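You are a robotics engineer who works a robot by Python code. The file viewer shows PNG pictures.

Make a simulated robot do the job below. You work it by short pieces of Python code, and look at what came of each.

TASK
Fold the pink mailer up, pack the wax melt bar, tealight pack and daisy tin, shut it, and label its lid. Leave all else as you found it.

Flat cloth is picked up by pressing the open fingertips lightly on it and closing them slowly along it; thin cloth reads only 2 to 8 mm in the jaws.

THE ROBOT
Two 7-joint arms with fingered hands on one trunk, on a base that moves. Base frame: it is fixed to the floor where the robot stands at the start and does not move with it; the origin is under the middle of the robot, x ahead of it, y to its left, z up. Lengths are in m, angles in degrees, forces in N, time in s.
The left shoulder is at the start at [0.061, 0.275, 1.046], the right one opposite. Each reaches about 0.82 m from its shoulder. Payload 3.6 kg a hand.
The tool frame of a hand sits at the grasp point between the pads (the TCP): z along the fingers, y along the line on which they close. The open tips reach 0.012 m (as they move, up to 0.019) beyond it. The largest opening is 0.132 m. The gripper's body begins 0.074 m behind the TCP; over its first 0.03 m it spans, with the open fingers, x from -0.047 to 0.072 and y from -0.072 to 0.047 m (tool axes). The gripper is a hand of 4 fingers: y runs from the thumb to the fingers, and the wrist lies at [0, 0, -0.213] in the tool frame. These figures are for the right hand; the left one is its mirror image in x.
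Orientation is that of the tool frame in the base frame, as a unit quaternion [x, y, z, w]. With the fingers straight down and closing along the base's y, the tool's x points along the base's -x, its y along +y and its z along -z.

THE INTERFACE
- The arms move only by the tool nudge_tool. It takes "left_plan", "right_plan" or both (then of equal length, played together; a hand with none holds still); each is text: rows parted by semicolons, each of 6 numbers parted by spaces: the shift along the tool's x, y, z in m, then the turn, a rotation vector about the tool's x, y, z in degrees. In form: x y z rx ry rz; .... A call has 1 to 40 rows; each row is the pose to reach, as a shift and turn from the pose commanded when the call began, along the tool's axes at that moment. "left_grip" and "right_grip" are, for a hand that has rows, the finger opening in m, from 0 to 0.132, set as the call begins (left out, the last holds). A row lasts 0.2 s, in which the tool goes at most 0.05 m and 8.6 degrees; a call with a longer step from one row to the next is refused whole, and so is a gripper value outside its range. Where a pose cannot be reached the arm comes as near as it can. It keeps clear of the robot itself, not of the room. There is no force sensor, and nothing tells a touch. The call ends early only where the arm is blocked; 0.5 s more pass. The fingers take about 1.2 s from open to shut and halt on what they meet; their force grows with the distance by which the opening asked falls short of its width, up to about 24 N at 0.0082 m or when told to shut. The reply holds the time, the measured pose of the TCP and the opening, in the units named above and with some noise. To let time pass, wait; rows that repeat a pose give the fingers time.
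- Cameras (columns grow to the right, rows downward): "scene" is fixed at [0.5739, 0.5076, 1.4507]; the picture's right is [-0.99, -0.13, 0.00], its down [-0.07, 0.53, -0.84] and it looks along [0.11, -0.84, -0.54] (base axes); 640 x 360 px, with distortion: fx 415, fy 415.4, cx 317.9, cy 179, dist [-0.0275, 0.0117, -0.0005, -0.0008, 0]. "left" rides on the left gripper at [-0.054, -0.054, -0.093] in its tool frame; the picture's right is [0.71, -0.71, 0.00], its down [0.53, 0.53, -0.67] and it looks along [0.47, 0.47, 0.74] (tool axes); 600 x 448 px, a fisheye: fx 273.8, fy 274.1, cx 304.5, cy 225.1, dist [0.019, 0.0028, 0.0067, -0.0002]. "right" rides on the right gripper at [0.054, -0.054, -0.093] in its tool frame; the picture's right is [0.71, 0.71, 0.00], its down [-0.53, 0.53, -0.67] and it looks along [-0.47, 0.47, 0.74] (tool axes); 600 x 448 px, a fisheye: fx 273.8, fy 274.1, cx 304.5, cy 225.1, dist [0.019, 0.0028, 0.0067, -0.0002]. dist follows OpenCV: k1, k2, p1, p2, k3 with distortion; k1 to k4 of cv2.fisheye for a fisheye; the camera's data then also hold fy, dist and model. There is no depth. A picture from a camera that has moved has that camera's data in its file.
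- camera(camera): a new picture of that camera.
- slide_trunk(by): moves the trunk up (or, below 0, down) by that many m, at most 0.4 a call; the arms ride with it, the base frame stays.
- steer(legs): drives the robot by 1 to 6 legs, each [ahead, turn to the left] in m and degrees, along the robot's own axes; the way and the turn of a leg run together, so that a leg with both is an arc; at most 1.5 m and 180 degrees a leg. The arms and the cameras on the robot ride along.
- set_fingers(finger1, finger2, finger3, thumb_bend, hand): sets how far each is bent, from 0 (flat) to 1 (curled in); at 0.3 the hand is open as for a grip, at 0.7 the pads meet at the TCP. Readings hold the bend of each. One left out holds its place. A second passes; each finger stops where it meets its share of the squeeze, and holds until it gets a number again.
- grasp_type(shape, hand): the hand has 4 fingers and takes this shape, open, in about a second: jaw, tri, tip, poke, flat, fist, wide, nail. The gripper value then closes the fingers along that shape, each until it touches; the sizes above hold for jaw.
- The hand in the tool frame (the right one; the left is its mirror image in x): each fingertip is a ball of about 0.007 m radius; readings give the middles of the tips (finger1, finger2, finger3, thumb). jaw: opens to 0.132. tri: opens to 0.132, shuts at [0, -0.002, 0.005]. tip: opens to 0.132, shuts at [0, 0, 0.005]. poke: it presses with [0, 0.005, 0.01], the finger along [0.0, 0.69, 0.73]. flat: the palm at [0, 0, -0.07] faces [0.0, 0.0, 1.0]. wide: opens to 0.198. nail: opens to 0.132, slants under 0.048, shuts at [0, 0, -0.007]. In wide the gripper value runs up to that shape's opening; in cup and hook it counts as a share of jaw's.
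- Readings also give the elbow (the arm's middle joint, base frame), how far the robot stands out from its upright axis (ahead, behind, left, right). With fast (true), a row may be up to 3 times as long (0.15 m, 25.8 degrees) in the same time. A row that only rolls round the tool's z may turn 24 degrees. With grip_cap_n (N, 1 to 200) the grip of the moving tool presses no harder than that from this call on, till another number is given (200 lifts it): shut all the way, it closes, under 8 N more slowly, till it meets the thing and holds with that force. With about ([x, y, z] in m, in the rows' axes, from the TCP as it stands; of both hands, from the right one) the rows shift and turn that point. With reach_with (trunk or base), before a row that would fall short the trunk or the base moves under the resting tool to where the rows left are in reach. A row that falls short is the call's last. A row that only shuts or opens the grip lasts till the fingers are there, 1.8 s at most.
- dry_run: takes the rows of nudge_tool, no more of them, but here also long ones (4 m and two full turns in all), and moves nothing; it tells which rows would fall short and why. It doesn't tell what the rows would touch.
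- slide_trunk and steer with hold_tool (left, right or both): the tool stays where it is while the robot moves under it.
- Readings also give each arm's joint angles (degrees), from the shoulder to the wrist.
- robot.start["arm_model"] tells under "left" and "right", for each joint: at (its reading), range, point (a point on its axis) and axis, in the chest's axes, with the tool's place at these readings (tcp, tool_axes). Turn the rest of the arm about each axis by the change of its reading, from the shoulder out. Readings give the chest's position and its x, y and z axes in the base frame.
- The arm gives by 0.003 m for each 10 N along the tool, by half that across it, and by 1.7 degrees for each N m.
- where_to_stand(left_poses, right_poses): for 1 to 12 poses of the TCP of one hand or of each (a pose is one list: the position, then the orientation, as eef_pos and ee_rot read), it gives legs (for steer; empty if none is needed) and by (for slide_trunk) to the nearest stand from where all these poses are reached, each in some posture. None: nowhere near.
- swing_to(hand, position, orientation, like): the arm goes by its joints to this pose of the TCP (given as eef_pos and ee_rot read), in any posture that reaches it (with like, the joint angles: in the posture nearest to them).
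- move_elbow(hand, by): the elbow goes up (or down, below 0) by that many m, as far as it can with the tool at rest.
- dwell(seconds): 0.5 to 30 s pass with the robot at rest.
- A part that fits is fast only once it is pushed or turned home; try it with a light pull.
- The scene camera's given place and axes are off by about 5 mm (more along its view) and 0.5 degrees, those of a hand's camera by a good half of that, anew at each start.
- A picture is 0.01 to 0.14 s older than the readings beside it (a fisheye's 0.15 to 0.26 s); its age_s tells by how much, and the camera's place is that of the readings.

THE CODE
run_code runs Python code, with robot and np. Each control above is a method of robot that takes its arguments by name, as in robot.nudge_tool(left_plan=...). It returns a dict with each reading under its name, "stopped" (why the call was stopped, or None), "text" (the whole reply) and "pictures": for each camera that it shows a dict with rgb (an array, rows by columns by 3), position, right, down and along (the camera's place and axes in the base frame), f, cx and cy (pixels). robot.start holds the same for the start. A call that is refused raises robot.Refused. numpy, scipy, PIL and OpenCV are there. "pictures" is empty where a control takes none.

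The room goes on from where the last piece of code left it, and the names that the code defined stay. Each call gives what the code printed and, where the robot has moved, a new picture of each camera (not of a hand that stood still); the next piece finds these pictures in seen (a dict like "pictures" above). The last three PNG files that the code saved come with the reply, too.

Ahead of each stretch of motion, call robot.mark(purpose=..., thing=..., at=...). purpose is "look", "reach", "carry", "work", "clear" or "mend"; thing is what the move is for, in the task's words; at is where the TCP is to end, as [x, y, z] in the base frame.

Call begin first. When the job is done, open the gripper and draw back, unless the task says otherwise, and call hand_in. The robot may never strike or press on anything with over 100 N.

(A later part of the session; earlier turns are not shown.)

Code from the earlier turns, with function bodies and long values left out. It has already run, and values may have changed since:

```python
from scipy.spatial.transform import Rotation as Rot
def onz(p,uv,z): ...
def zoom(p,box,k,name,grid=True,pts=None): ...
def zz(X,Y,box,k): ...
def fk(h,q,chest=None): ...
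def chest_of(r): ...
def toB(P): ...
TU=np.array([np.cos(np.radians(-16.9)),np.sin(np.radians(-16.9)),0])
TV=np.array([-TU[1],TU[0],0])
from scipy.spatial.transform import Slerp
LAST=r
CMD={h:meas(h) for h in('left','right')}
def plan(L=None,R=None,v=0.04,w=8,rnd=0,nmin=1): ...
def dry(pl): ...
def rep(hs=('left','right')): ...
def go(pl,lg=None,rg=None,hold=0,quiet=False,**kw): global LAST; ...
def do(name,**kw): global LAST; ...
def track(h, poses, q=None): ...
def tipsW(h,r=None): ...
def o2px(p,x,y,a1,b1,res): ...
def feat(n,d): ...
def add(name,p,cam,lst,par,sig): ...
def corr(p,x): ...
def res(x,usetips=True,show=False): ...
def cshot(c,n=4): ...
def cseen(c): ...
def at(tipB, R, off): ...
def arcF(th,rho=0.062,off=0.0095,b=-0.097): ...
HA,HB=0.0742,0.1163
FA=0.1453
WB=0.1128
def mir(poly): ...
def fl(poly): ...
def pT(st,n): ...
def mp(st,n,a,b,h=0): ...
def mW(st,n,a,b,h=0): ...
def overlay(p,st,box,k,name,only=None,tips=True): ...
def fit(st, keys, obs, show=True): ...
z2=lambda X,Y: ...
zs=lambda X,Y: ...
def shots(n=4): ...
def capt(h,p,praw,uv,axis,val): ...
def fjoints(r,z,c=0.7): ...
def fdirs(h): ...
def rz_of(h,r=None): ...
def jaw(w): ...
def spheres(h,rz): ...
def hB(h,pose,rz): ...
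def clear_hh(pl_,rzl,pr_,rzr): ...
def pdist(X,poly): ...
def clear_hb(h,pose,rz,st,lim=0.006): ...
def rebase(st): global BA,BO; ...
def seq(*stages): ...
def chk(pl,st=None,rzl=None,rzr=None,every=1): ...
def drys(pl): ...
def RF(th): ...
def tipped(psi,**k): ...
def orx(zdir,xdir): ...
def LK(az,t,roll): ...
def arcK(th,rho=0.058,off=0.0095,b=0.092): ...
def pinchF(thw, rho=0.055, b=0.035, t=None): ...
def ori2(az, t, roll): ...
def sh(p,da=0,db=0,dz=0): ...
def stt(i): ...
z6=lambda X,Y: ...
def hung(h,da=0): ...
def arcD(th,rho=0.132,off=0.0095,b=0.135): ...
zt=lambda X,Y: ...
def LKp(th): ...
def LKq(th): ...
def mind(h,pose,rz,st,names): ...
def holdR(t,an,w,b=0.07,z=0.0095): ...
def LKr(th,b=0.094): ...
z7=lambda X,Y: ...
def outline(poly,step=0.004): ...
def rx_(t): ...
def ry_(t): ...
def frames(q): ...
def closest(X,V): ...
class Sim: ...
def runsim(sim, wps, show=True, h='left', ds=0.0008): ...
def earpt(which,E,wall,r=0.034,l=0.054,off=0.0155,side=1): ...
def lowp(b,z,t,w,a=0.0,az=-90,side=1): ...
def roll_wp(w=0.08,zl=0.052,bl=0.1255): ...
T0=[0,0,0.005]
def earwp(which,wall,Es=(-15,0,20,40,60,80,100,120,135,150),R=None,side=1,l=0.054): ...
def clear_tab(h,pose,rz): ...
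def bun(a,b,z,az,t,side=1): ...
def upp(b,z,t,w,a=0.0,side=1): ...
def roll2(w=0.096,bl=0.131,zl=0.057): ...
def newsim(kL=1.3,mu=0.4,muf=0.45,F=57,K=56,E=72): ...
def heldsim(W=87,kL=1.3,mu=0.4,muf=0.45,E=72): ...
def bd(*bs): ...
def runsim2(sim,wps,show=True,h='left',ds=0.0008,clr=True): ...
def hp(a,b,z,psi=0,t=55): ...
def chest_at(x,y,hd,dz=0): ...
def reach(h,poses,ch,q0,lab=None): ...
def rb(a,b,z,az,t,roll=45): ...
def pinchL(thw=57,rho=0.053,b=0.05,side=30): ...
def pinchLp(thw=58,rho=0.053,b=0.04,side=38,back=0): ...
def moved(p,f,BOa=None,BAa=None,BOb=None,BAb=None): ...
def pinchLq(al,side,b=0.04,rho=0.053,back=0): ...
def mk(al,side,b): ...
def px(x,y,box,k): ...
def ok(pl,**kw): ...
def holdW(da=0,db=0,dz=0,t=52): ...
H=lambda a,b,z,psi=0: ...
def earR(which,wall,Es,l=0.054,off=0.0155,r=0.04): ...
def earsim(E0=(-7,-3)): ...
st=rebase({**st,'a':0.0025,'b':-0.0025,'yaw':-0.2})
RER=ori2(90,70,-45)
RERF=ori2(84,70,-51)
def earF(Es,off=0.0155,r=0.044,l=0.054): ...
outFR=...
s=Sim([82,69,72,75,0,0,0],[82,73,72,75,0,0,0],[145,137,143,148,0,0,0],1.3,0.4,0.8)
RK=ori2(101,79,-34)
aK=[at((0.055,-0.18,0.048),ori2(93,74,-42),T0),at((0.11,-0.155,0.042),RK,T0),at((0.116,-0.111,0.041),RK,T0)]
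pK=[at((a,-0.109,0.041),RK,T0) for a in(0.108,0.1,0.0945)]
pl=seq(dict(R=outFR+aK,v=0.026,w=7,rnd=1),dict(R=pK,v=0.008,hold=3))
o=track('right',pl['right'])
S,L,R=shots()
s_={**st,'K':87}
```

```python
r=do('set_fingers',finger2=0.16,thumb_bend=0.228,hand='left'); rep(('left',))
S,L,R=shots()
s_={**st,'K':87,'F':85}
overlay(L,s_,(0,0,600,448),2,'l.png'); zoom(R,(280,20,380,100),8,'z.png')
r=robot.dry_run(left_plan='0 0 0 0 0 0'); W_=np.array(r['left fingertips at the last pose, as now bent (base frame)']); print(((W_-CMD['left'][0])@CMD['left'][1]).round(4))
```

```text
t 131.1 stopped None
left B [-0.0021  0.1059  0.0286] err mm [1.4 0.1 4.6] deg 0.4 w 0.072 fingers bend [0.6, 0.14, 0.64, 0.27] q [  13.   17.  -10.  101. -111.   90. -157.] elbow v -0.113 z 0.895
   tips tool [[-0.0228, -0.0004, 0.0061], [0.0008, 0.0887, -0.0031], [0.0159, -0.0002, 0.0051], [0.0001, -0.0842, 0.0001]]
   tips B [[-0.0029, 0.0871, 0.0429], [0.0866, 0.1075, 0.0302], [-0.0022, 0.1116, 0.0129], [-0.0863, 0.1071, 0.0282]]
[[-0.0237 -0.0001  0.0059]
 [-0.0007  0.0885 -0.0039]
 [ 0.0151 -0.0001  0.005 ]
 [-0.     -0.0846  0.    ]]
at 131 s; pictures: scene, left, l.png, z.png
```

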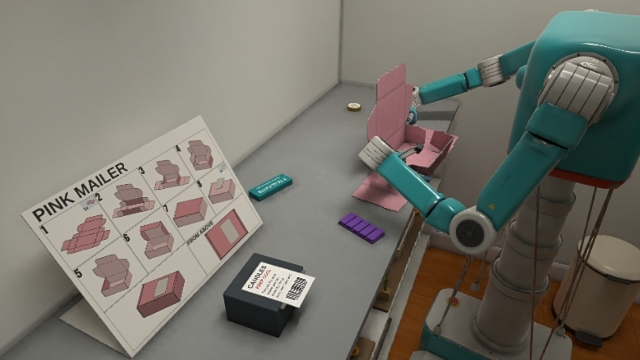

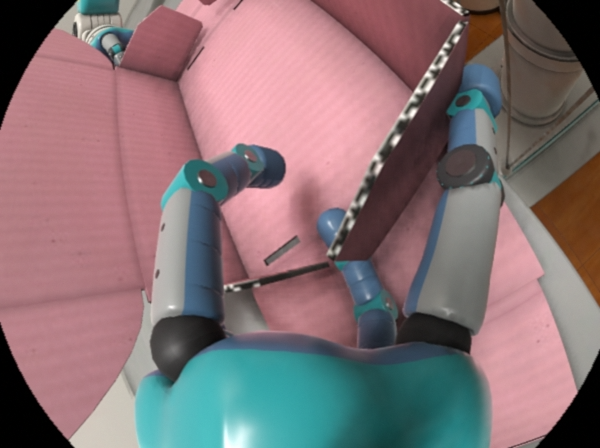

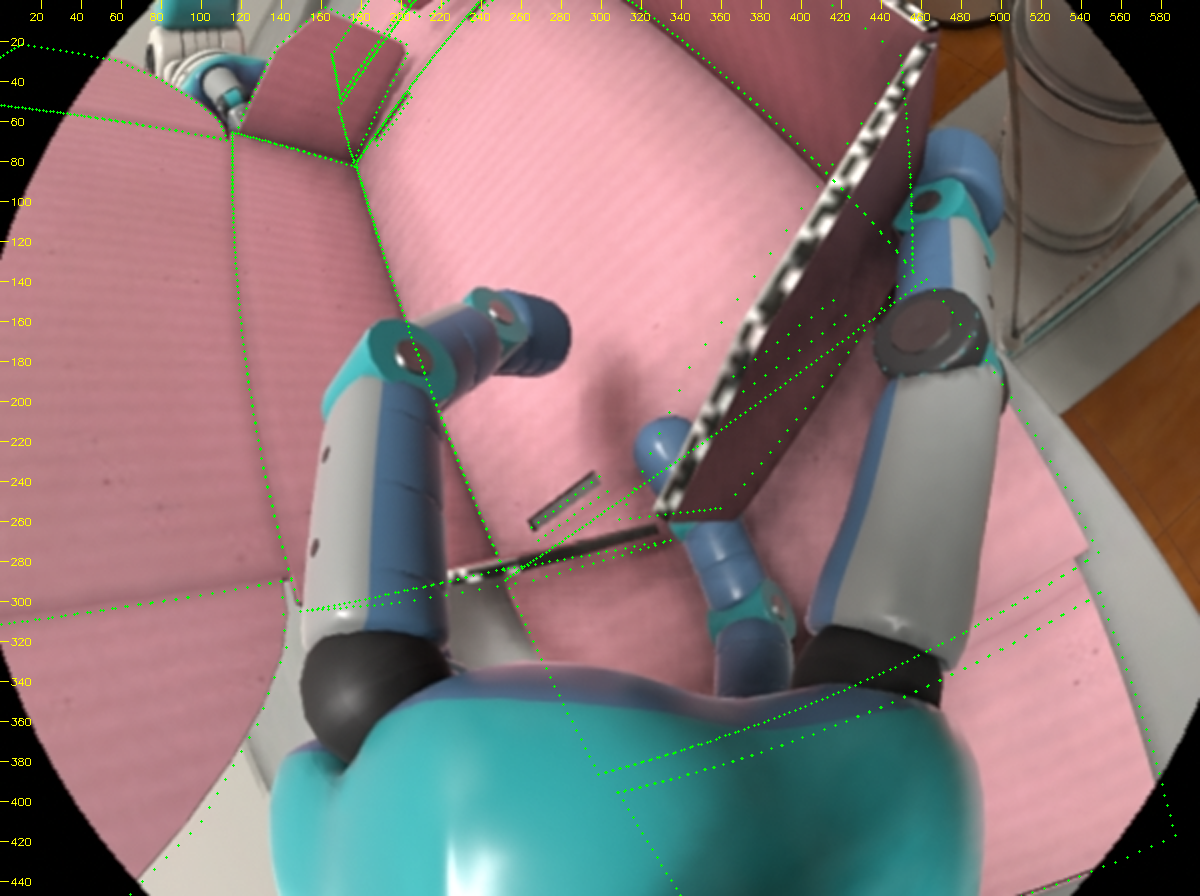

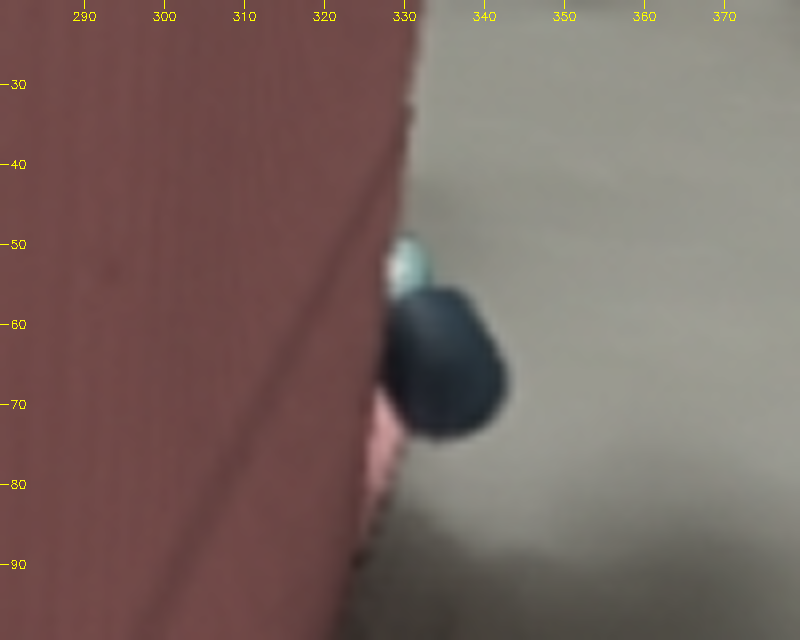

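```python
st.update(F=84,K=86)
liftR=[(-0.055,0.285,-0.022,-68,72),(-0.053,0.253,-0.021,-68,72),(-0.052,0.251,0.0,-68,72),(-0.048,0.247,0.02,-70,72),(-0.028,0.236,0.034,-78,72),(-0.008,0.22,0.05,-86,73),(0,0.20,0.07,-90,74),(0,0.175,0.087,-90,75)]
for x in liftR: print(x,clear_tab('right',bun(*x,side=-1),jaw(0.002)))
def roll3(side=-1,w1=0.09,w2=0.06,e=(0,0,0)):
    W=[(bun(*x,side=side),0.002,'lift%d'%i) for i,x in enumerate(liftR)]
    W.append((bun(0,0.17,0.086,-90,75,side),w1,'open'))
    for b,z,t in [(0.142,0.066,70),(0.133,0.057,58),(0.133,0.056,44)]: W.append((lowp(b,z,t,w1,side=side),w1,'%.3f %.3f %d'%(b,z,t)))
    W.append((W[-1][0],w2,'w2'))
    for b,z,t in [(0.127,0.06,28),(0.127,0.053,12),(0.128,0.043,0)]: W.append((lowp(b,z,t,w2,side=side),w2,'%.3f %.3f %d'%(b,z,t)))
    Rv=W[-1][0][1]; pc=at((0,side*0.112,0.036),Rv,T0)
    W.append((pc,w2,'shift'))
    for ww in(0.045,0.03,0.022,0.018): W.append((pc,ww,'close %.3f'%ww))
    return [(sh(p,*e),w,l) for p,w,l in W]
def heldsim(F=84,K=86,kL=1.3,mu=0.4,muf=0.45,E=(72,75)):
    s=Sim([F,K,E[0],E[1],0,0,0],[72,68,E[0],E[1],0,0,0],[145,137,143,148,0,0,0],kL,mu,muf); s.hold=np.radians(min(F,K)); return s
for mu,muf in((0.4,0.45),(0.5,1.0)):
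    print('--',mu,muf); lg_=runsim2(heldsim(mu=mu,muf=muf),roll3(),h='right')
```

```text
(-0.055, 0.285, -0.022, -68, 72) (0.0248, 'f1m')
(-0.053, 0.253, -0.021, -68, 72) (0.0178, 'f1m')
(-0.052, 0.251, 0.0, -68, 72) (0.0196, 'f1d')
(-0.048, 0.247, 0.02, -70, 72) (0.018, 'f2m')
(-0.028, 0.236, 0.034, -78, 72) (0.0149, 'f2p')
(-0.008, 0.22, 0.05, -86, 73) (0.0301, 'f2p')
(0, 0.2, 0.07, -90, 74) (0.0493, 'f2p')
(0, 0.175, 0.087, -90, 75) (0.0655, 'f2p')
-- 0.4 0.45
lift1 [84, 84, 72, 75, 2, 1, 1] F [ 0.1 -0.1  0.1] max 0.2 tab [0.2658 0.0086] th>IL 0.2 w 2.5 []
lift2 [84, 84, 72, 75, 8, 4, 3] F [ 0.3 -0.1  0.5] max 0.6 tab [0.2628 0.0313] th>IL 0.6 w 2.5 []
lift3 [84, 84, 72, 75, 16, 4, 3] F [ 0.4 -0.2  0.4] max 0.7 tab [0.2568 0.0527] th>IL 0.6 w 2.5 []
lift4 [84, 84, 72, 75, 23, 3, 3] F [ 0.2 -0.2  0.4] max 0.7 tab [0.2498 0.0692] th>IL 0.5 w 2.5 []
lift5 [84, 84, 75, 75, 31, 4, 3] F [ 0.2 -0.3  0.4] max 0.5 tab [0.239  0.0872] th>IL 0.5 FL|OL 0.2 w 2.6 []
lift6 [84, 84, 80, 80, 44, 4, 3] F [ 0.  -0.6  0.6] max 0.8 tab [0.2178 0.1118] f1>IL 0.8 th>IL 0.1 FL|OL 0.5 KL|OL 0.3 w 3.2 []
lift7 [84, 84, 83, 83, 60, 4, 3] F [ 0.  -0.9  0.7] max 1.1 tab [0.1829 0.1357] f1>IL 0.8 th>IL 0.3 FL|OL 0.4 KL|OL 0.3 w 3.1 []
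open [84, 84, 85, 85, 68, 7, 5] F [ 0.  -0.9  0.5] max 1.2 tab [0.1564 0.1454] f1>IL 0.7 th>IL 0.4 FL|OL 0.4 KL|OL 0.3 w 3.0 []
0.142 0.066 70 [84, 84, 88, 88, 86, 9, 7] F [ 0.  -1.2  0.2] max 1.2 tab [0.1054 0.1498] th>IL 0.5 f1>IL 0.7 FL|OL 0.4 KL|OL 0.3 w 2.8 []
0.133 0.057 58 [84, 84, 88, 88, 88, 32, 7] F [-0.  -1.3 -0.3] max 1.6 tab [0.0713 0.1359] f1>IL 0.7 th>IL 0.7 FL|OL 0.3 KL|OL 0.3 w 2.5 []
0.133 0.056 44 [84, 84, 88, 88, 90, 46, 11] F [-0.  -1.3 -1.2] max 1.9 tab [0.0509 0.1167] f1>IL 0.9 th>IL 0.8 FL|OL 0.3 FL|SL 0.1 KL|OL 0.3 w 2.4 []
w2 [84, 84, 88, 88, 89, 42, 23] F [ 0.1 -1.5 -1.5] max 2.2 tab [0.0486 0.11  ] f3>OL 0.8 f2>OL 0.7 th>IL 1.0 f1>IL 0.9 FL|OL 0.4 KL|OL 0.3 w 2.5 []
0.127 0.060 28 [84, 84, 88, 88, 90, 53, 39] F [ 0.  -1.  -2.6] max 2.8 tab [0.0395 0.0756] f1>IL 1.3 th>IL 1.4 FL|OL 0.3 KL|OL 0.3 w 2.5 []
0.127 0.053 12 [84, 84, 88, 88, 87, 67, 55] F [ 0.  -1.1 -3.3] max 3.5 tab [0.0513 0.041 ] f2>OL 0.8 f3>OL 0.6 f1>IL 1.4 th>IL 1.4 FL|OL 0.3 KL|OL 0.3 w 2.5 []
0.128 0.043 0 [84, 84, 88, 88, 85, 75, 68] F [ 0.   1.1 -2.5] max 3.5 tab [0.0676 0.0222] th>IL 1.4 f1>IL 1.3 FL|OL 0.6 FL|IL 1.7 KL|OL 0.3 KL|IL 0.2 w 2.4 []
shift [84, 84, 88, 88, 86, 79, 79] F [ 0.   2.1 -2.6] max 3.4 tab [0.0821 0.0109] th>IL 1.7 f1>IL 1.6 FL|OL 0.6 FL|SL 0.7 FL|IL 2.5 KL|OL 0.3 KL|SL 0.8 KL|IL 0.8 w 1.9 []
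close 0.045 [84, 84, 88, 88, 87, 78, 86] F [-0.   3.3 -1.2] max 3.6 tab [0.0893 0.0079] f1>IL 2.0 th>IL 1.9 FL|OL 0.9 FL|SL 0.8 FL|IL 3.0 KL|OL 0.4 KL|SL 1.2 KL|IL 1.2 w 1.7 []
close 0.030 [84, 84, 88, 88, 87, 78, 93] F [ 0.   4.  -0.7] max 4.1 tab [0.0973 0.0055] f1>IL 2.2 th>IL 2.3 FL|OL 0.9 FL|SL 1.6 FL|IL 3.3 KL|OL 0.4 KL|SL 2.0 KL|IL 1.7 w 1.2 []
close 0.022 [84, 84, 88, 88, 87, 77, 97] F [ 0.1 -3.1  0.3] max 4.2 tab [0.1024 0.0046] f3>OL 4.0 f2>OL 4.0 f1>IL 2.3 th>IL 2.3 FL|SL 1.6 FL|IL 1.5 KL|SL 2.2 KL|IL 1.2 w 0.8 []
close 0.018 [84, 84, 91, 91, 88, 79, 99] F [ 0.  -7.2  0.7] max 7.2 tab [0.1058 0.0038] f3>OL 6.3 f2>OL 6.2 f1>IL 2.3 th>IL 2.3 FL|SL 1.4 FL|IL 0.1 KL|SL 2.2 w 0.5 []
-- 0.5 1.0
lift1 [84, 84, 72, 75, 2, 1, 1] F [ 0.1 -0.2  0.1] max 1.9 tab [0.2658 0.0086] th>IL 0.3 w 2.5 []
lift2 [84, 84, 72, 75, 8, 4, 3] F [ 0.3 -0.2  0.4] max 0.6 tab [0.2628 0.0313] th>IL 0.6 w 2.5 []
lift3 [84, 84, 72, 75, 16, 4, 3] F [ 0.6 -0.1  0.4] max 0.9 tab [0.2568 0.0527] th>IL 0.7 w 2.5 []
lift4 [84, 84, 72, 75, 23, 3, 3] F [ 0.4 -0.3  0.4] max 1.0 tab [0.2498 0.0692] th>IL 0.6 w 2.5 []
lift5 [84, 84, 75, 75, 31, 4, 3] F [ 0.5 -0.3  0.4] max 0.7 tab [0.239  0.0872] th>IL 0.7 FL|OL 0.2 w 2.6 []
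lift6 [84, 84, 80, 80, 44, 4, 3] F [ 0.  -0.6  0.6] max 0.8 tab [0.2178 0.1118] f1>IL 0.8 th>IL 0.1 FL|OL 0.5 KL|OL 0.3 w 3.2 []
lift7 [84, 84, 83, 83, 60, 4, 3] F [ 0.  -0.9  0.7] max 1.2 tab [0.1829 0.1357] f1>IL 0.9 th>IL 0.3 FL|OL 0.5 KL|OL 0.3 w 3.2 []
open [84, 84, 85, 85, 69, 6, 5] F [ 0.1 -0.8  0.9] max 1.3 tab [0.1565 0.1455] f1>IL 0.8 th>IL 0.6 FL|OL 0.4 KL|OL 0.3 w 3.1 []
0.142 0.066 70 [84, 84, 88, 88, 86, 8, 7] F [ 0.  -1.3  0.7] max 1.5 tab [0.1056 0.1501] th>IL 0.6 f1>IL 0.9 FL|OL 0.4 KL|OL 0.3 w 2.9 []
0.133 0.057 58 [84, 84, 88, 88, 90, 29, 6] F [ 0.1 -1.5  0.1] max 1.7 tab [0.0711 0.1374] f1>IL 1.1 th>IL 0.4 FL|OL 0.3 KL|OL 0.3 w 2.5 []
0.133 0.056 44 [84, 84, 88, 88, 90, 46, 11] F [ 0.2 -1.2 -1.2] max 1.9 tab [0.0509 0.1167] f1>IL 0.8 th>IL 1.0 FL|OL 0.3 KL|OL 0.3 w 2.5 []
w2 [84, 84, 88, 88, 89, 41, 24] F [ 0.1 -1.6 -1. ] max 1.9 tab [0.0487 0.1097] f3>OL 1.5 f2>OL 1.4 th>IL 1.3 f1>IL 1.2 FL|OL 0.4 KL|OL 0.3 w 2.5 []
0.127 0.060 28 [84, 84, 88, 88, 90, 53, 39] F [ 0.1 -1.1 -2.6] max 3.4 tab [0.0394 0.0756] f1>IL 1.7 th>IL 1.4 FL|OL 0.3 FL|SL 0.1 KL|OL 0.3 KL|SL 0.1 w 2.4 []
0.127 0.053 12 [84, 84, 88, 88, 88, 70, 53] F [ 0.1 -0.9 -3.5] max 3.9 tab [0.05   0.0397] f1>IL 1.8 th>IL 1.8 FL|OL 0.3 KL|OL 0.1 KL|SL 0.4 w 2.2 []
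0.128 0.043 0 [84, 84, 87, 87, 86, 79, 64] F [ 0.   0.2 -3.3] max 4.0 tab [0.0672 0.0217] th>IL 1.7 f1>IL 1.6 FL|OL 0.4 FL|IL 0.7 KL|OL 0.3 w 2.4 []
shift [84, 84, 88, 88, 86, 80, 78] F [ 0.   1.4 -4. ] max 4.3 tab [0.0821 0.0109] th>IL 2.2 f1>IL 2.0 FL|OL 0.4 FL|SL 1.7 FL|IL 1.8 KL|OL 0.1 KL|SL 1.9 KL|IL 1.1 w 1.1 []
close 0.045 [84, 84, 88, 88, 87, 78, 85] F [-0.   3.2 -1.4] max 3.9 tab [0.0892 0.0079] f1>IL 2.5 th>IL 2.5 FL|OL 0.9 FL|SL 1.1 FL|IL 2.6 KL|OL 0.3 KL|SL 1.6 KL|IL 1.4 w 1.4 []
close 0.030 [84, 84, 88, 88, 87, 78, 93] F [ 0.   4.  -0.7] max 4.1 tab [0.0973 0.0055] f1>IL 2.9 th>IL 2.9 FL|OL 1.0 FL|SL 1.8 FL|IL 3.0 KL|OL 0.3 KL|SL 2.3 KL|IL 1.8 w 0.9 []
close 0.022 [84, 84, 88, 88, 87, 77, 98] F [ 0.2 -3.1  0.5] max 4.2 tab [0.1024 0.0046] f3>OL 5.2 f2>OL 5.1 f1>IL 2.9 th>IL 3.0 FL|SL 1.7 FL|IL 1.5 KL|SL 2.1 KL|IL 1.3 w 1.0 []
close 0.018 [84, 84, 91, 90, 88, 78, 99] F [ 0.  -7.3  1.2] max 7.4 tab [0.1058 0.0039] f3>OL 8.1 f2>OL 8.1 f1>IL 2.9 th>IL 3.0 FL|SL 1.2 KL|SL 1.9 w 0.8 []
at 131 s; pictures: none, as the robot has not moved
```

```python
def worst(h,poses):
    q=np.array(LAST[h+'_joint angles']); ch=chest_of(LAST); p,Rc,pts,axs=fk(h,q,ch); S_=pts[1]; E_=np.array(LAST[h+'_elbow']); W_=p-0.213*Rc[:,2]
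    l1=np.linalg.norm(E_-S_); l2=np.linalg.norm(W_-E_); out=[]
    for P,Rm in poses:
        w=P-0.213*Rm[:,2]; d=w-S_; D=np.linalg.norm(d); x=(l1*l1-l2*l2+D*D)/(2*D); rr=np.sqrt(max(0,l1*l1-x*x)); n=d/D
        out.append(round(float((S_+n*x)@TV-rr*np.sqrt(1-(n@TV)**2)),3))
    return out
for az in(68,55):
    lf=[(a,b,z,-az if i<3 else (z_az if i>4 else (-az+z_az)/2),t) for i,(a,b,z,z_az,t) in enumerate(liftR)]
    print(az,worst('right',[bun(*x,side=-1) for x in lf]))
print(worst('right',[p for p,w,l in roll3()[8:]]))
print(worst('right',[at((-0.108,-0.205,0.046),RERF,T0)]))
# room wall from the right camera picture of the table's right end
for uv in[(398.5,97.6),(458.5,101.5),(341,82.5)]: P=np.array(onz(S,uv,0.801)).ravel(); print(uv,'u %.3f v %.3f'%(P@TU,P@TV))
zoom(S,(320,40,560,160),5,'z.png')
```

```text
68 [-1.032, -1.027, -1.033, -1.037, -1.034, -1.021, -1.015, -1.012]
55 [-1.034, -1.028, -1.034, -1.038, -1.036, -1.021, -1.015, -1.012]
[-1.01, -1.002, -0.993, -0.978, -0.978, -0.948, -0.902, -0.862, -0.871, -0.871, -0.871, -0.871, -0.871]
[-1.039]
(398.5, 97.6) u 0.766 v -1.022
(458.5, 101.5) u 0.526 v -1.085
(341, 82.5) u 1.058 v -1.097
at 131 s; pictures: z.png
```

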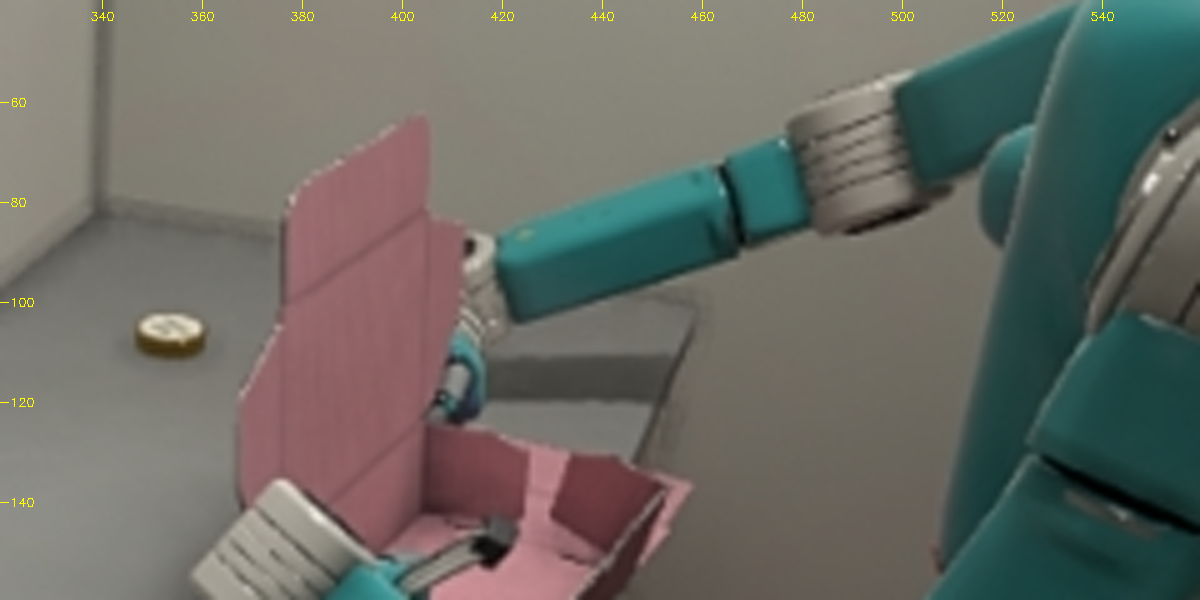

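```python
p0=bun(*liftR[0],side=-1)
Rm=Slerp([0,1],Rot.from_matrix([CMD['right'][1],p0[1]]))([0.1,0.45,0.85]).as_matrix()
wp=[at((0.104,-0.125,0.042),CMD['right'][1],T0),at((0.09,-0.175,0.048),Rm[0],T0),at((0.02,-0.245,0.048),Rm[1],T0),at((-0.05,-0.285,0.03),Rm[2],T0),p0]
pl=plan(R=wp,v=0.026,w=7,rnd=1); print(len(pl['right']),worst('right',pl['right']))
for p in pl['right']: print(toB(p[0]).round(3),clear_hb('right',p,jaw(0.002),st,0.008),clear_tab('right',p,jaw(0.002)))
full={'right':pl['right']+[bun(*x,side=-1) for x in liftR[1:]]}
assert ok(pl) and ok(full)
robot.mark(purpose="reach",thing="pink mailer: right side flap",at=[float(x) for x in p0[0]])
r=go(pl,quiet=True); rep()
S,L,R=shots()
overlay(L,st,(0,0,600,448),2,'l.png'); overlay(R,st,(0,0,600,448),2,'r.png'); overlay(S,st,(300,50,480,230),5,'s.png')
```

```text
12 [-0.89, -0.913, -0.938, -0.964, -0.986, -1.004, -1.018, -1.029, -1.037, -1.04, -1.038, -1.032]
[ 0.099 -0.137  0.044] [] (0.0155, 'palm')
[ 0.095 -0.16   0.047] [] (0.0186, 'palm')
[ 0.085 -0.182  0.048] [] (0.0212, 'palm')
[ 0.069 -0.202  0.049] [] (0.0228, 'palm')
[ 0.05  -0.22   0.049] [] (0.0239, 'palm')
[ 0.032 -0.237  0.049] [] (0.0246, 'palm')
[ 0.012 -0.253  0.047] [] (0.0232, 'f2p')
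[-0.009 -0.266  0.042] [] (0.0193, 'f2p')
[-0.03  -0.278  0.036] [] (0.0159, 'f2p')
[-0.047 -0.287  0.026] ['table-f2p 4'] (0.0213, 'f2m')
[-0.054 -0.289  0.005] ['table-f2p -16'] (0.0261, 'f1d')
[-0.057 -0.289 -0.02 ] ['table-f2p -41'] (0.0248, 'f1m')
t 134.1 stopped None
left B [-0.0021  0.1058  0.0287] err mm [1.4 0.  4.7] deg 0.5 w 0.072 fingers bend [0.6, 0.13, 0.64, 0.3] q [  13.   17.  -10.  101. -111.   90. -157.] elbow v -0.113 z 0.895
   tips tool [[-0.0228, -0.0004, 0.0061], [0.0008, 0.0887, -0.0031], [0.0167, -0.0002, 0.005], [0.0001, -0.0842, 0.0001]]
   tips B [[-0.0029, 0.087, 0.043], [0.0866, 0.1072, 0.0304], [-0.0021, 0.1121, 0.0124], [-0.0863, 0.1072, 0.0282]]
right B [-0.0601 -0.2863 -0.0205] err mm [-3.3  3.1 -0. ] deg 0.2 w 0.0 jaw bend [0.71, 0.7, 0.71, 0.7] q [  -6.   58.  -33.   98.  -36.   39. -159.] elbow v -0.994 z 1.005
   tips tool [[0.0055, -0.0001, 0.0054], [0.0007, 0.0059, 0.0057], [-0.0039, 0.0004, 0.0056], [-0.0002, -0.0055, 0.0056]]
   tips B [[-0.0541, -0.2818, -0.0184], [-0.0541, -0.2841, -0.0258], [-0.0607, -0.2813, -0.0251], [-0.0614, -0.2788, -0.0187]]
at 134 s; pictures: scene, right, l.png, r.png, s.png
```

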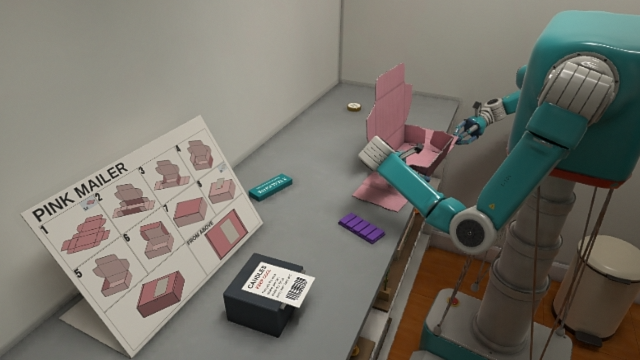

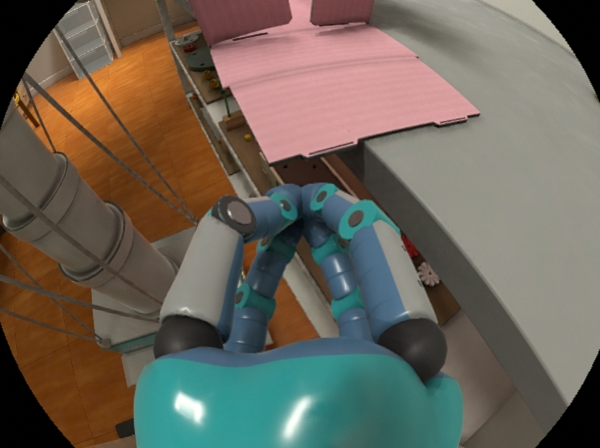

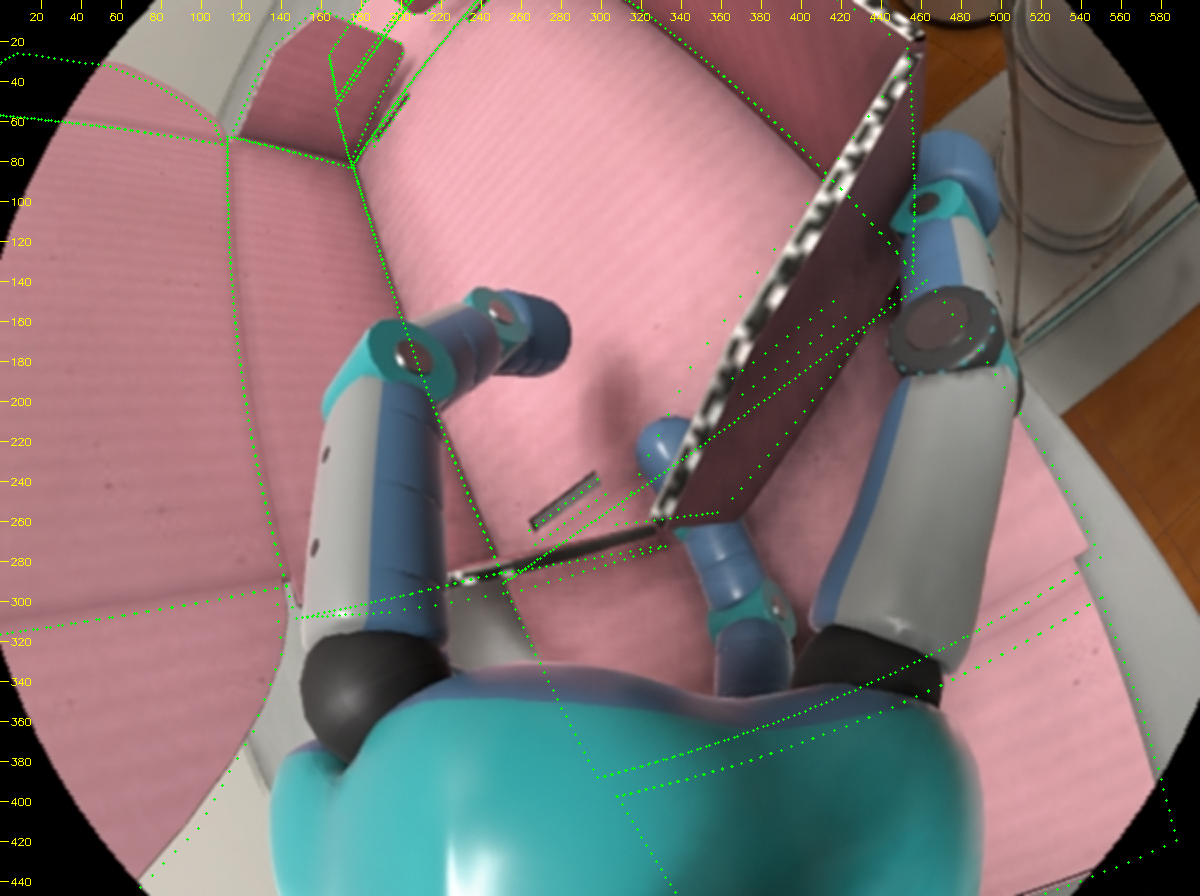

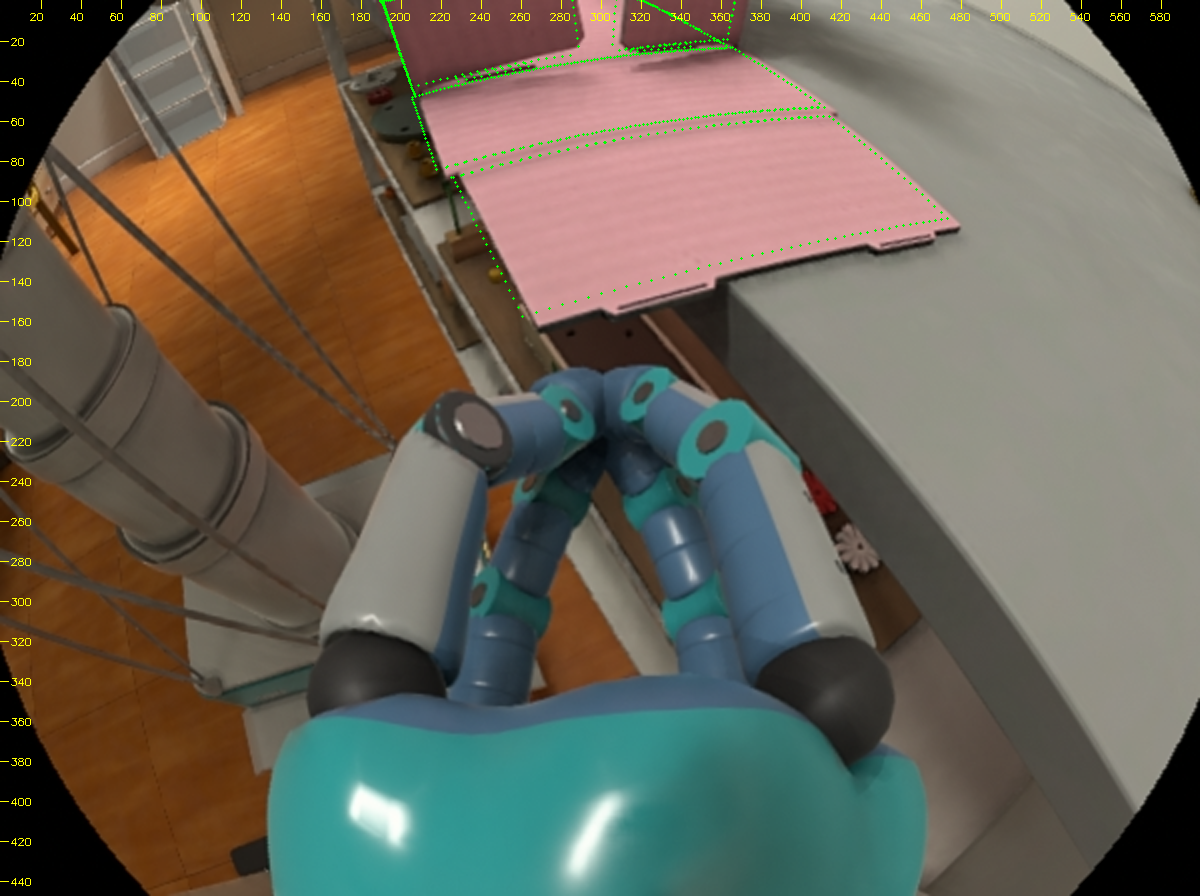

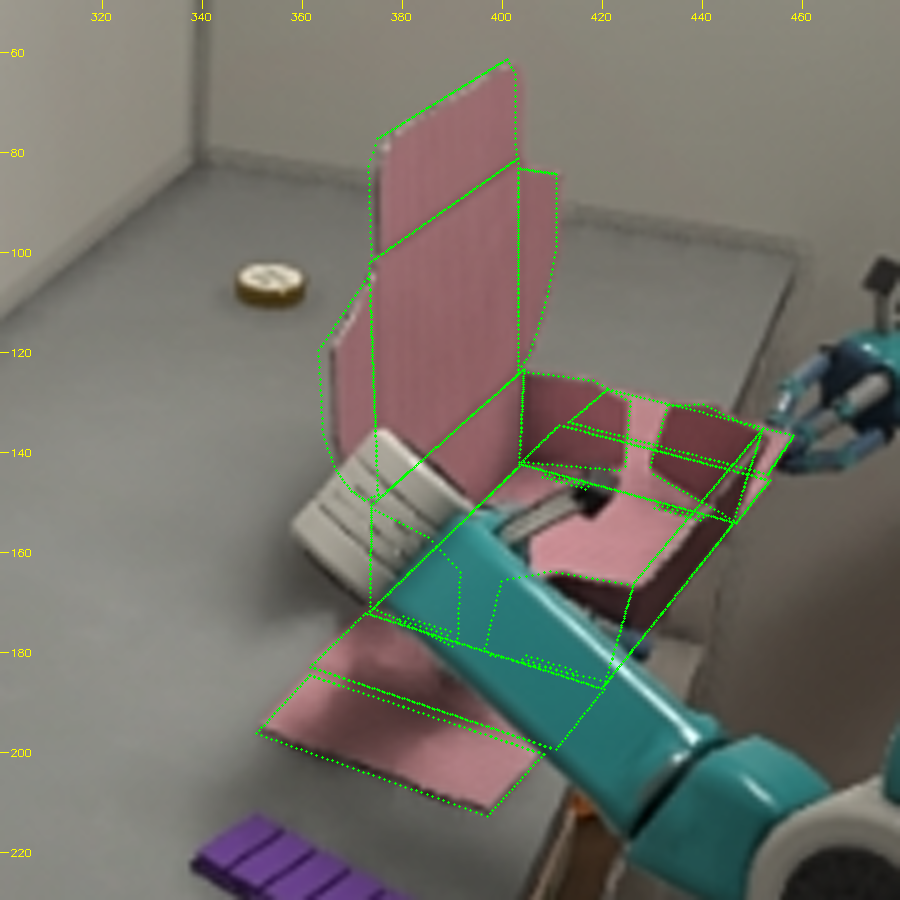

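```python
st=rebase({**st,'a':0.001,'b':-0.002}); st.update(F=85,K=87)
pl=plan(R=[bun(*x,side=-1) for x in liftR[1:]],v=0.012,w=5,rnd=1); print(len(pl['right']))
W3=roll3(); assert ok(pl) and ok({'right':pl['right']+[p for p,w,l in W3[8:]]})
robot.mark(purpose="work",thing="pink mailer: raise the right side flap",at=[float(x) for x in pl['right'][-1][0]])
r=go(pl,quiet=True); rep()
S,L,R=shots()
s_={**st,'OR':60,'SR':4,'IR':3,'FR':83,'KR':83}
overlay(L,s_,(0,0,600,448),2,'l.png'); overlay(R,s_,(0,0,600,448),2,'r.png'); overlay(S,s_,(300,50,480,230),5,'s.png')
```

```text
16
t 137.8 stopped None
left B [-0.0024  0.1093  0.026 ] err mm [2.1 1.6 2. ] deg 0.5 w 0.0724 fingers bend [0.6, 0.12, 0.65, 0.31] q [  13.   17.   -9.  101. -111.   90. -156.] elbow v -0.114 z 0.896
   tips tool [[-0.0228, -0.0004, 0.0061], [-0.0002, 0.0903, -0.0057], [0.0154, 0.0007, 0.0055], [-0.0004, -0.0837, -0.0011]]
   tips B [[-0.0029, 0.0905, 0.0403], [0.0879, 0.1134, 0.0301], [-0.0016, 0.1144, 0.0105], [-0.0861, 0.1103, 0.0266]]
right B [ 0.0015 -0.1802  0.0879] err mm [ 1.5 -0.4 -0.4] deg 0.6 w 0.0 jaw bend [0.7, 0.7, 0.7, 0.7] q [  24.   57.  -46.   99.  -42.   49. -138.] elbow v -0.995 z 1.025
   tips tool [[0.0051, 0.0003, 0.0054], [0.0007, 0.0059, 0.0057], [-0.0045, 0.0002, 0.0056], [-0.0008, -0.0059, 0.0057]]
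   tips B [[0.0053, -0.1741, 0.0897], [0.0061, -0.1757, 0.0828], [-0.0016, -0.1757, 0.0832], [-0.0032, -0.1738, 0.0899]]
at 138 s; pictures: scene, right, l.png, r.png, s.png
```

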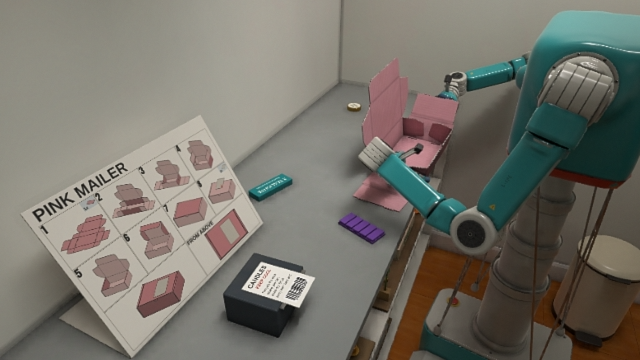

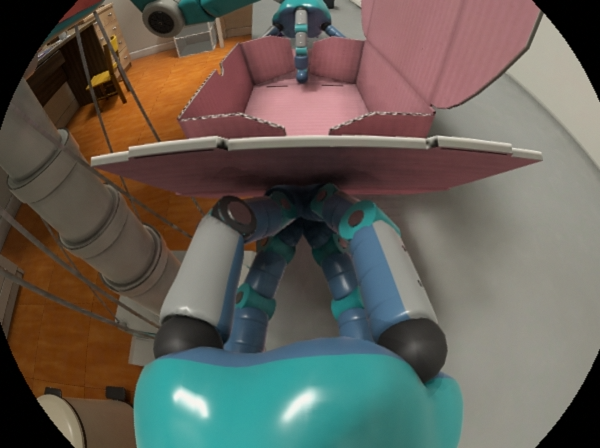

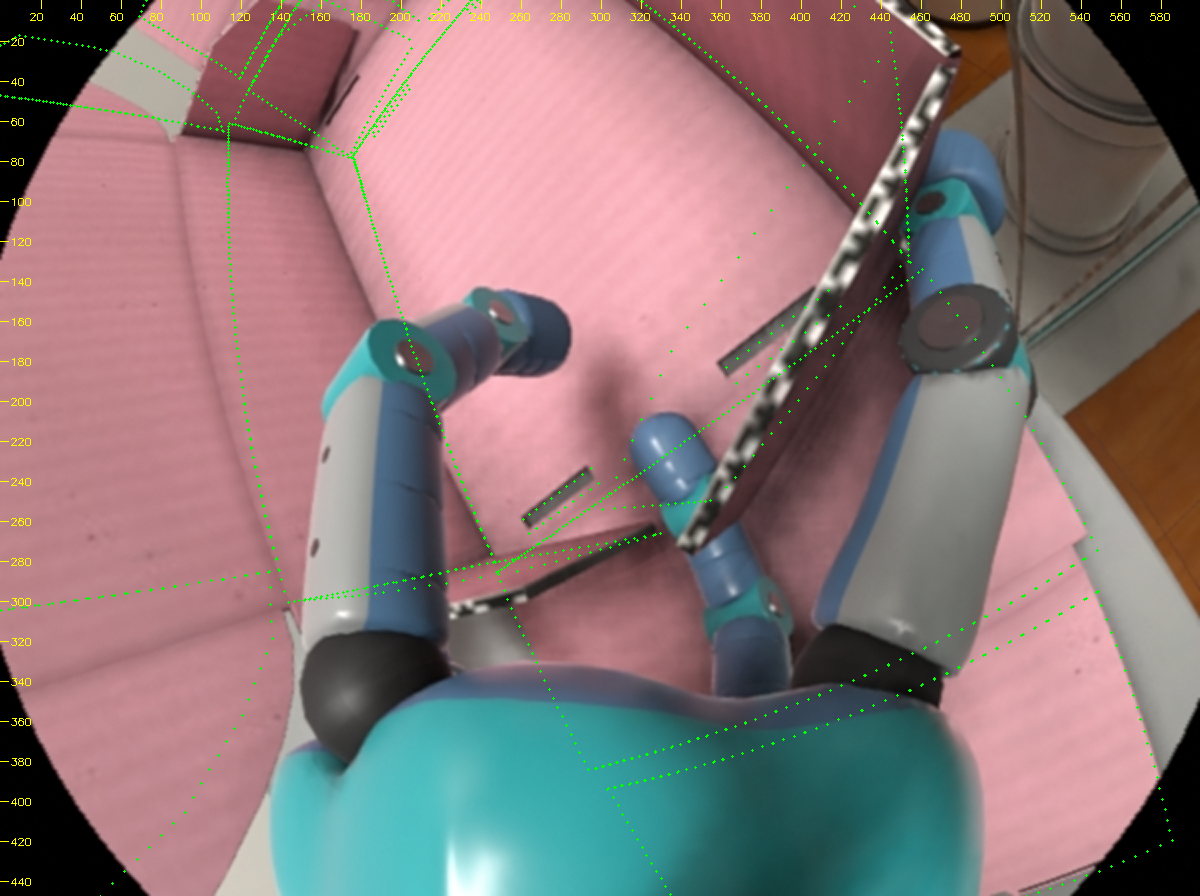

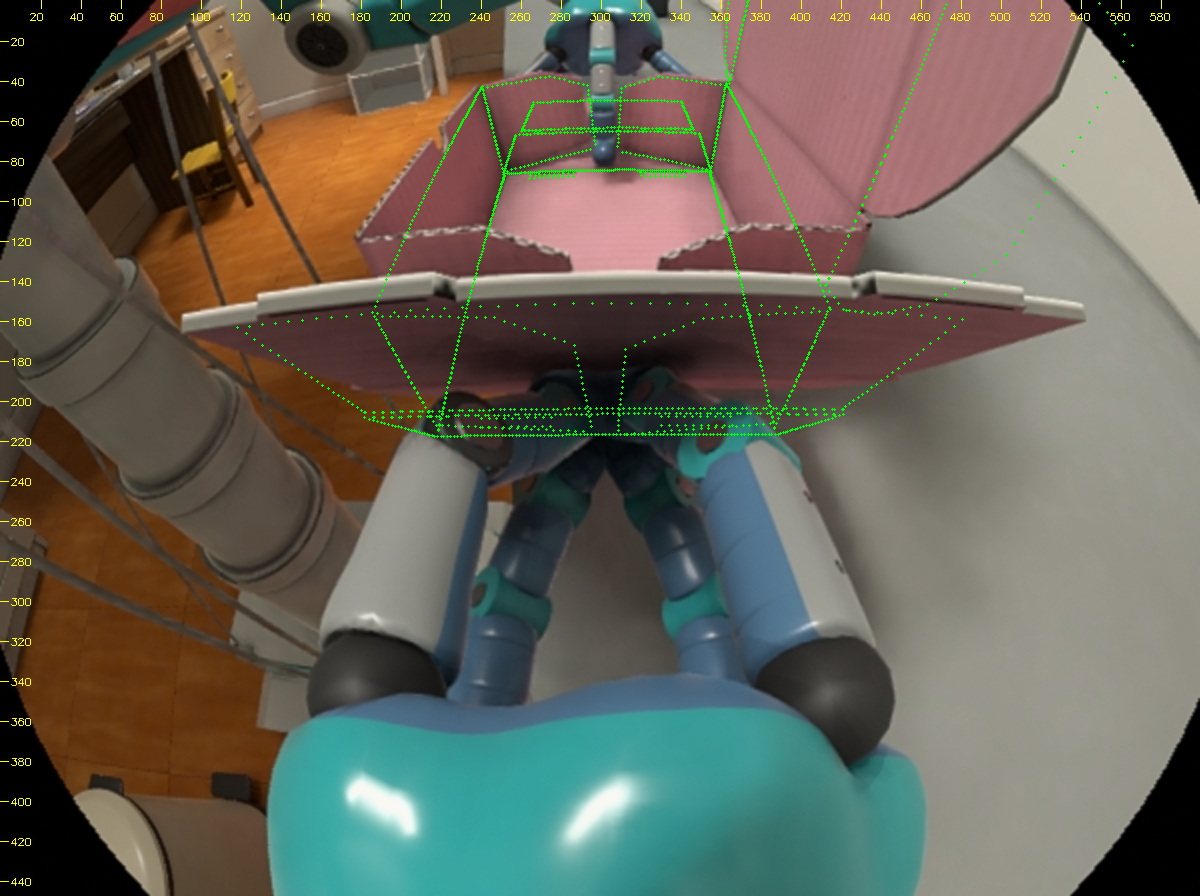

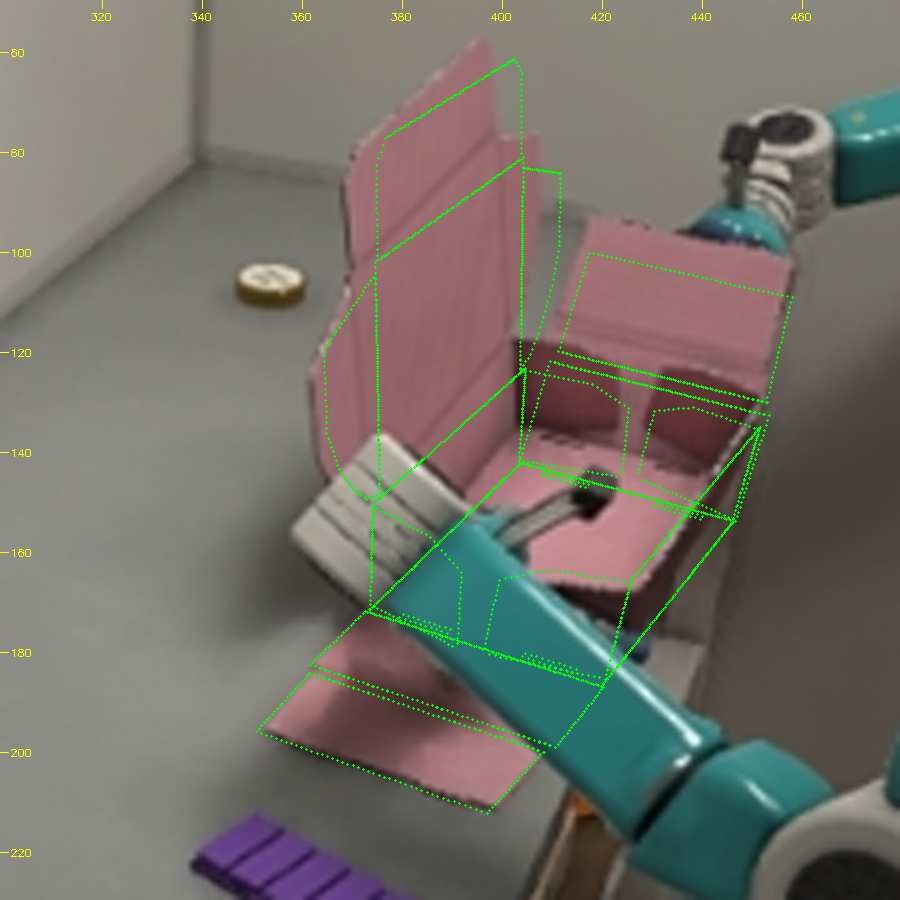

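```python
bs=(300,50)
obs=[(L,'base',0.055,-0.1094,z2(328,124)),(L,'base',0.024,-0.1094,z2(358,76)),(L,'base',0.055,0.1094,z2(526,524)),(L,'base',0.024,0.1094,z2(590,471)),(L,'base',-0.024,0.1094,z2(722,372)),(L,'base',HA,-WB,z2(305,150)),
(L,'K',FA,-WB,z2(181,134)),(L,'F',-FA,WB,z2(958,52)),(R,'F',-FA,-WB,z2(356,238)),(R,'K',FA,-WB,z2(868,222)),(R,'IR',-0.0686,-0.263,z2(182,323)),(R,'IR',0.0686,-0.263,z2(1084,313)),
(S,'IR',0.0686,-0.263,zz(592,217,bs,5)),(S,'IR',-0.0686,-0.263,zz(793,262,bs,5)),(S,'SR',(0.07,-0.191),(-0.07,-0.191),zz(575,315,bs,5)),(R,'FR',-0.1278,-0.1829,z2(570,258)),(R,'KR',0.1278,-0.1829,z2(660,258))]
s1=fit({**st,'OR':46,'SR':4,'IR':3,'FR':80,'KR':80,'rx':-8,'z':0.018},['a','b','z','yaw','rx','F','K','OR','SR','FR','KR'],obs)
print(mp(s1,'base',0,HB),mp(s1,'base',0,-HB),mp(s1,'SR',0,-0.191),mp(s1,'IR',0,-0.263))
overlay(R,s1,(0,0,600,448),2,'r.png'); overlay(S,s1,(300,50,480,230),5,'s.png')
```

```text
{'a': 0.0039, 'b': -0.0012, 'z': 0.0148, 'yaw': 1.3, 'rx': -7.6, 'F': 79.7, 'K': 84.4, 'OR': 41.9, 'SR': 9.7, 'FR': 78.2, 'KR': 83.5} res [2.9 1.1 0.7 1.8 1.1 2.2 6.1 0.8 1.1 3.6 1.2 0.9 0.7 0.6 2.2 0.8 1.9]
[ 0.00133582  0.1140773  -0.00062623] [ 0.00651945 -0.1164197   0.03014751] [ 0.00774825 -0.16440057  0.08731998] [ 0.00868136 -0.19814221  0.15091154]
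at 138 s; pictures: r.png, s.png
```

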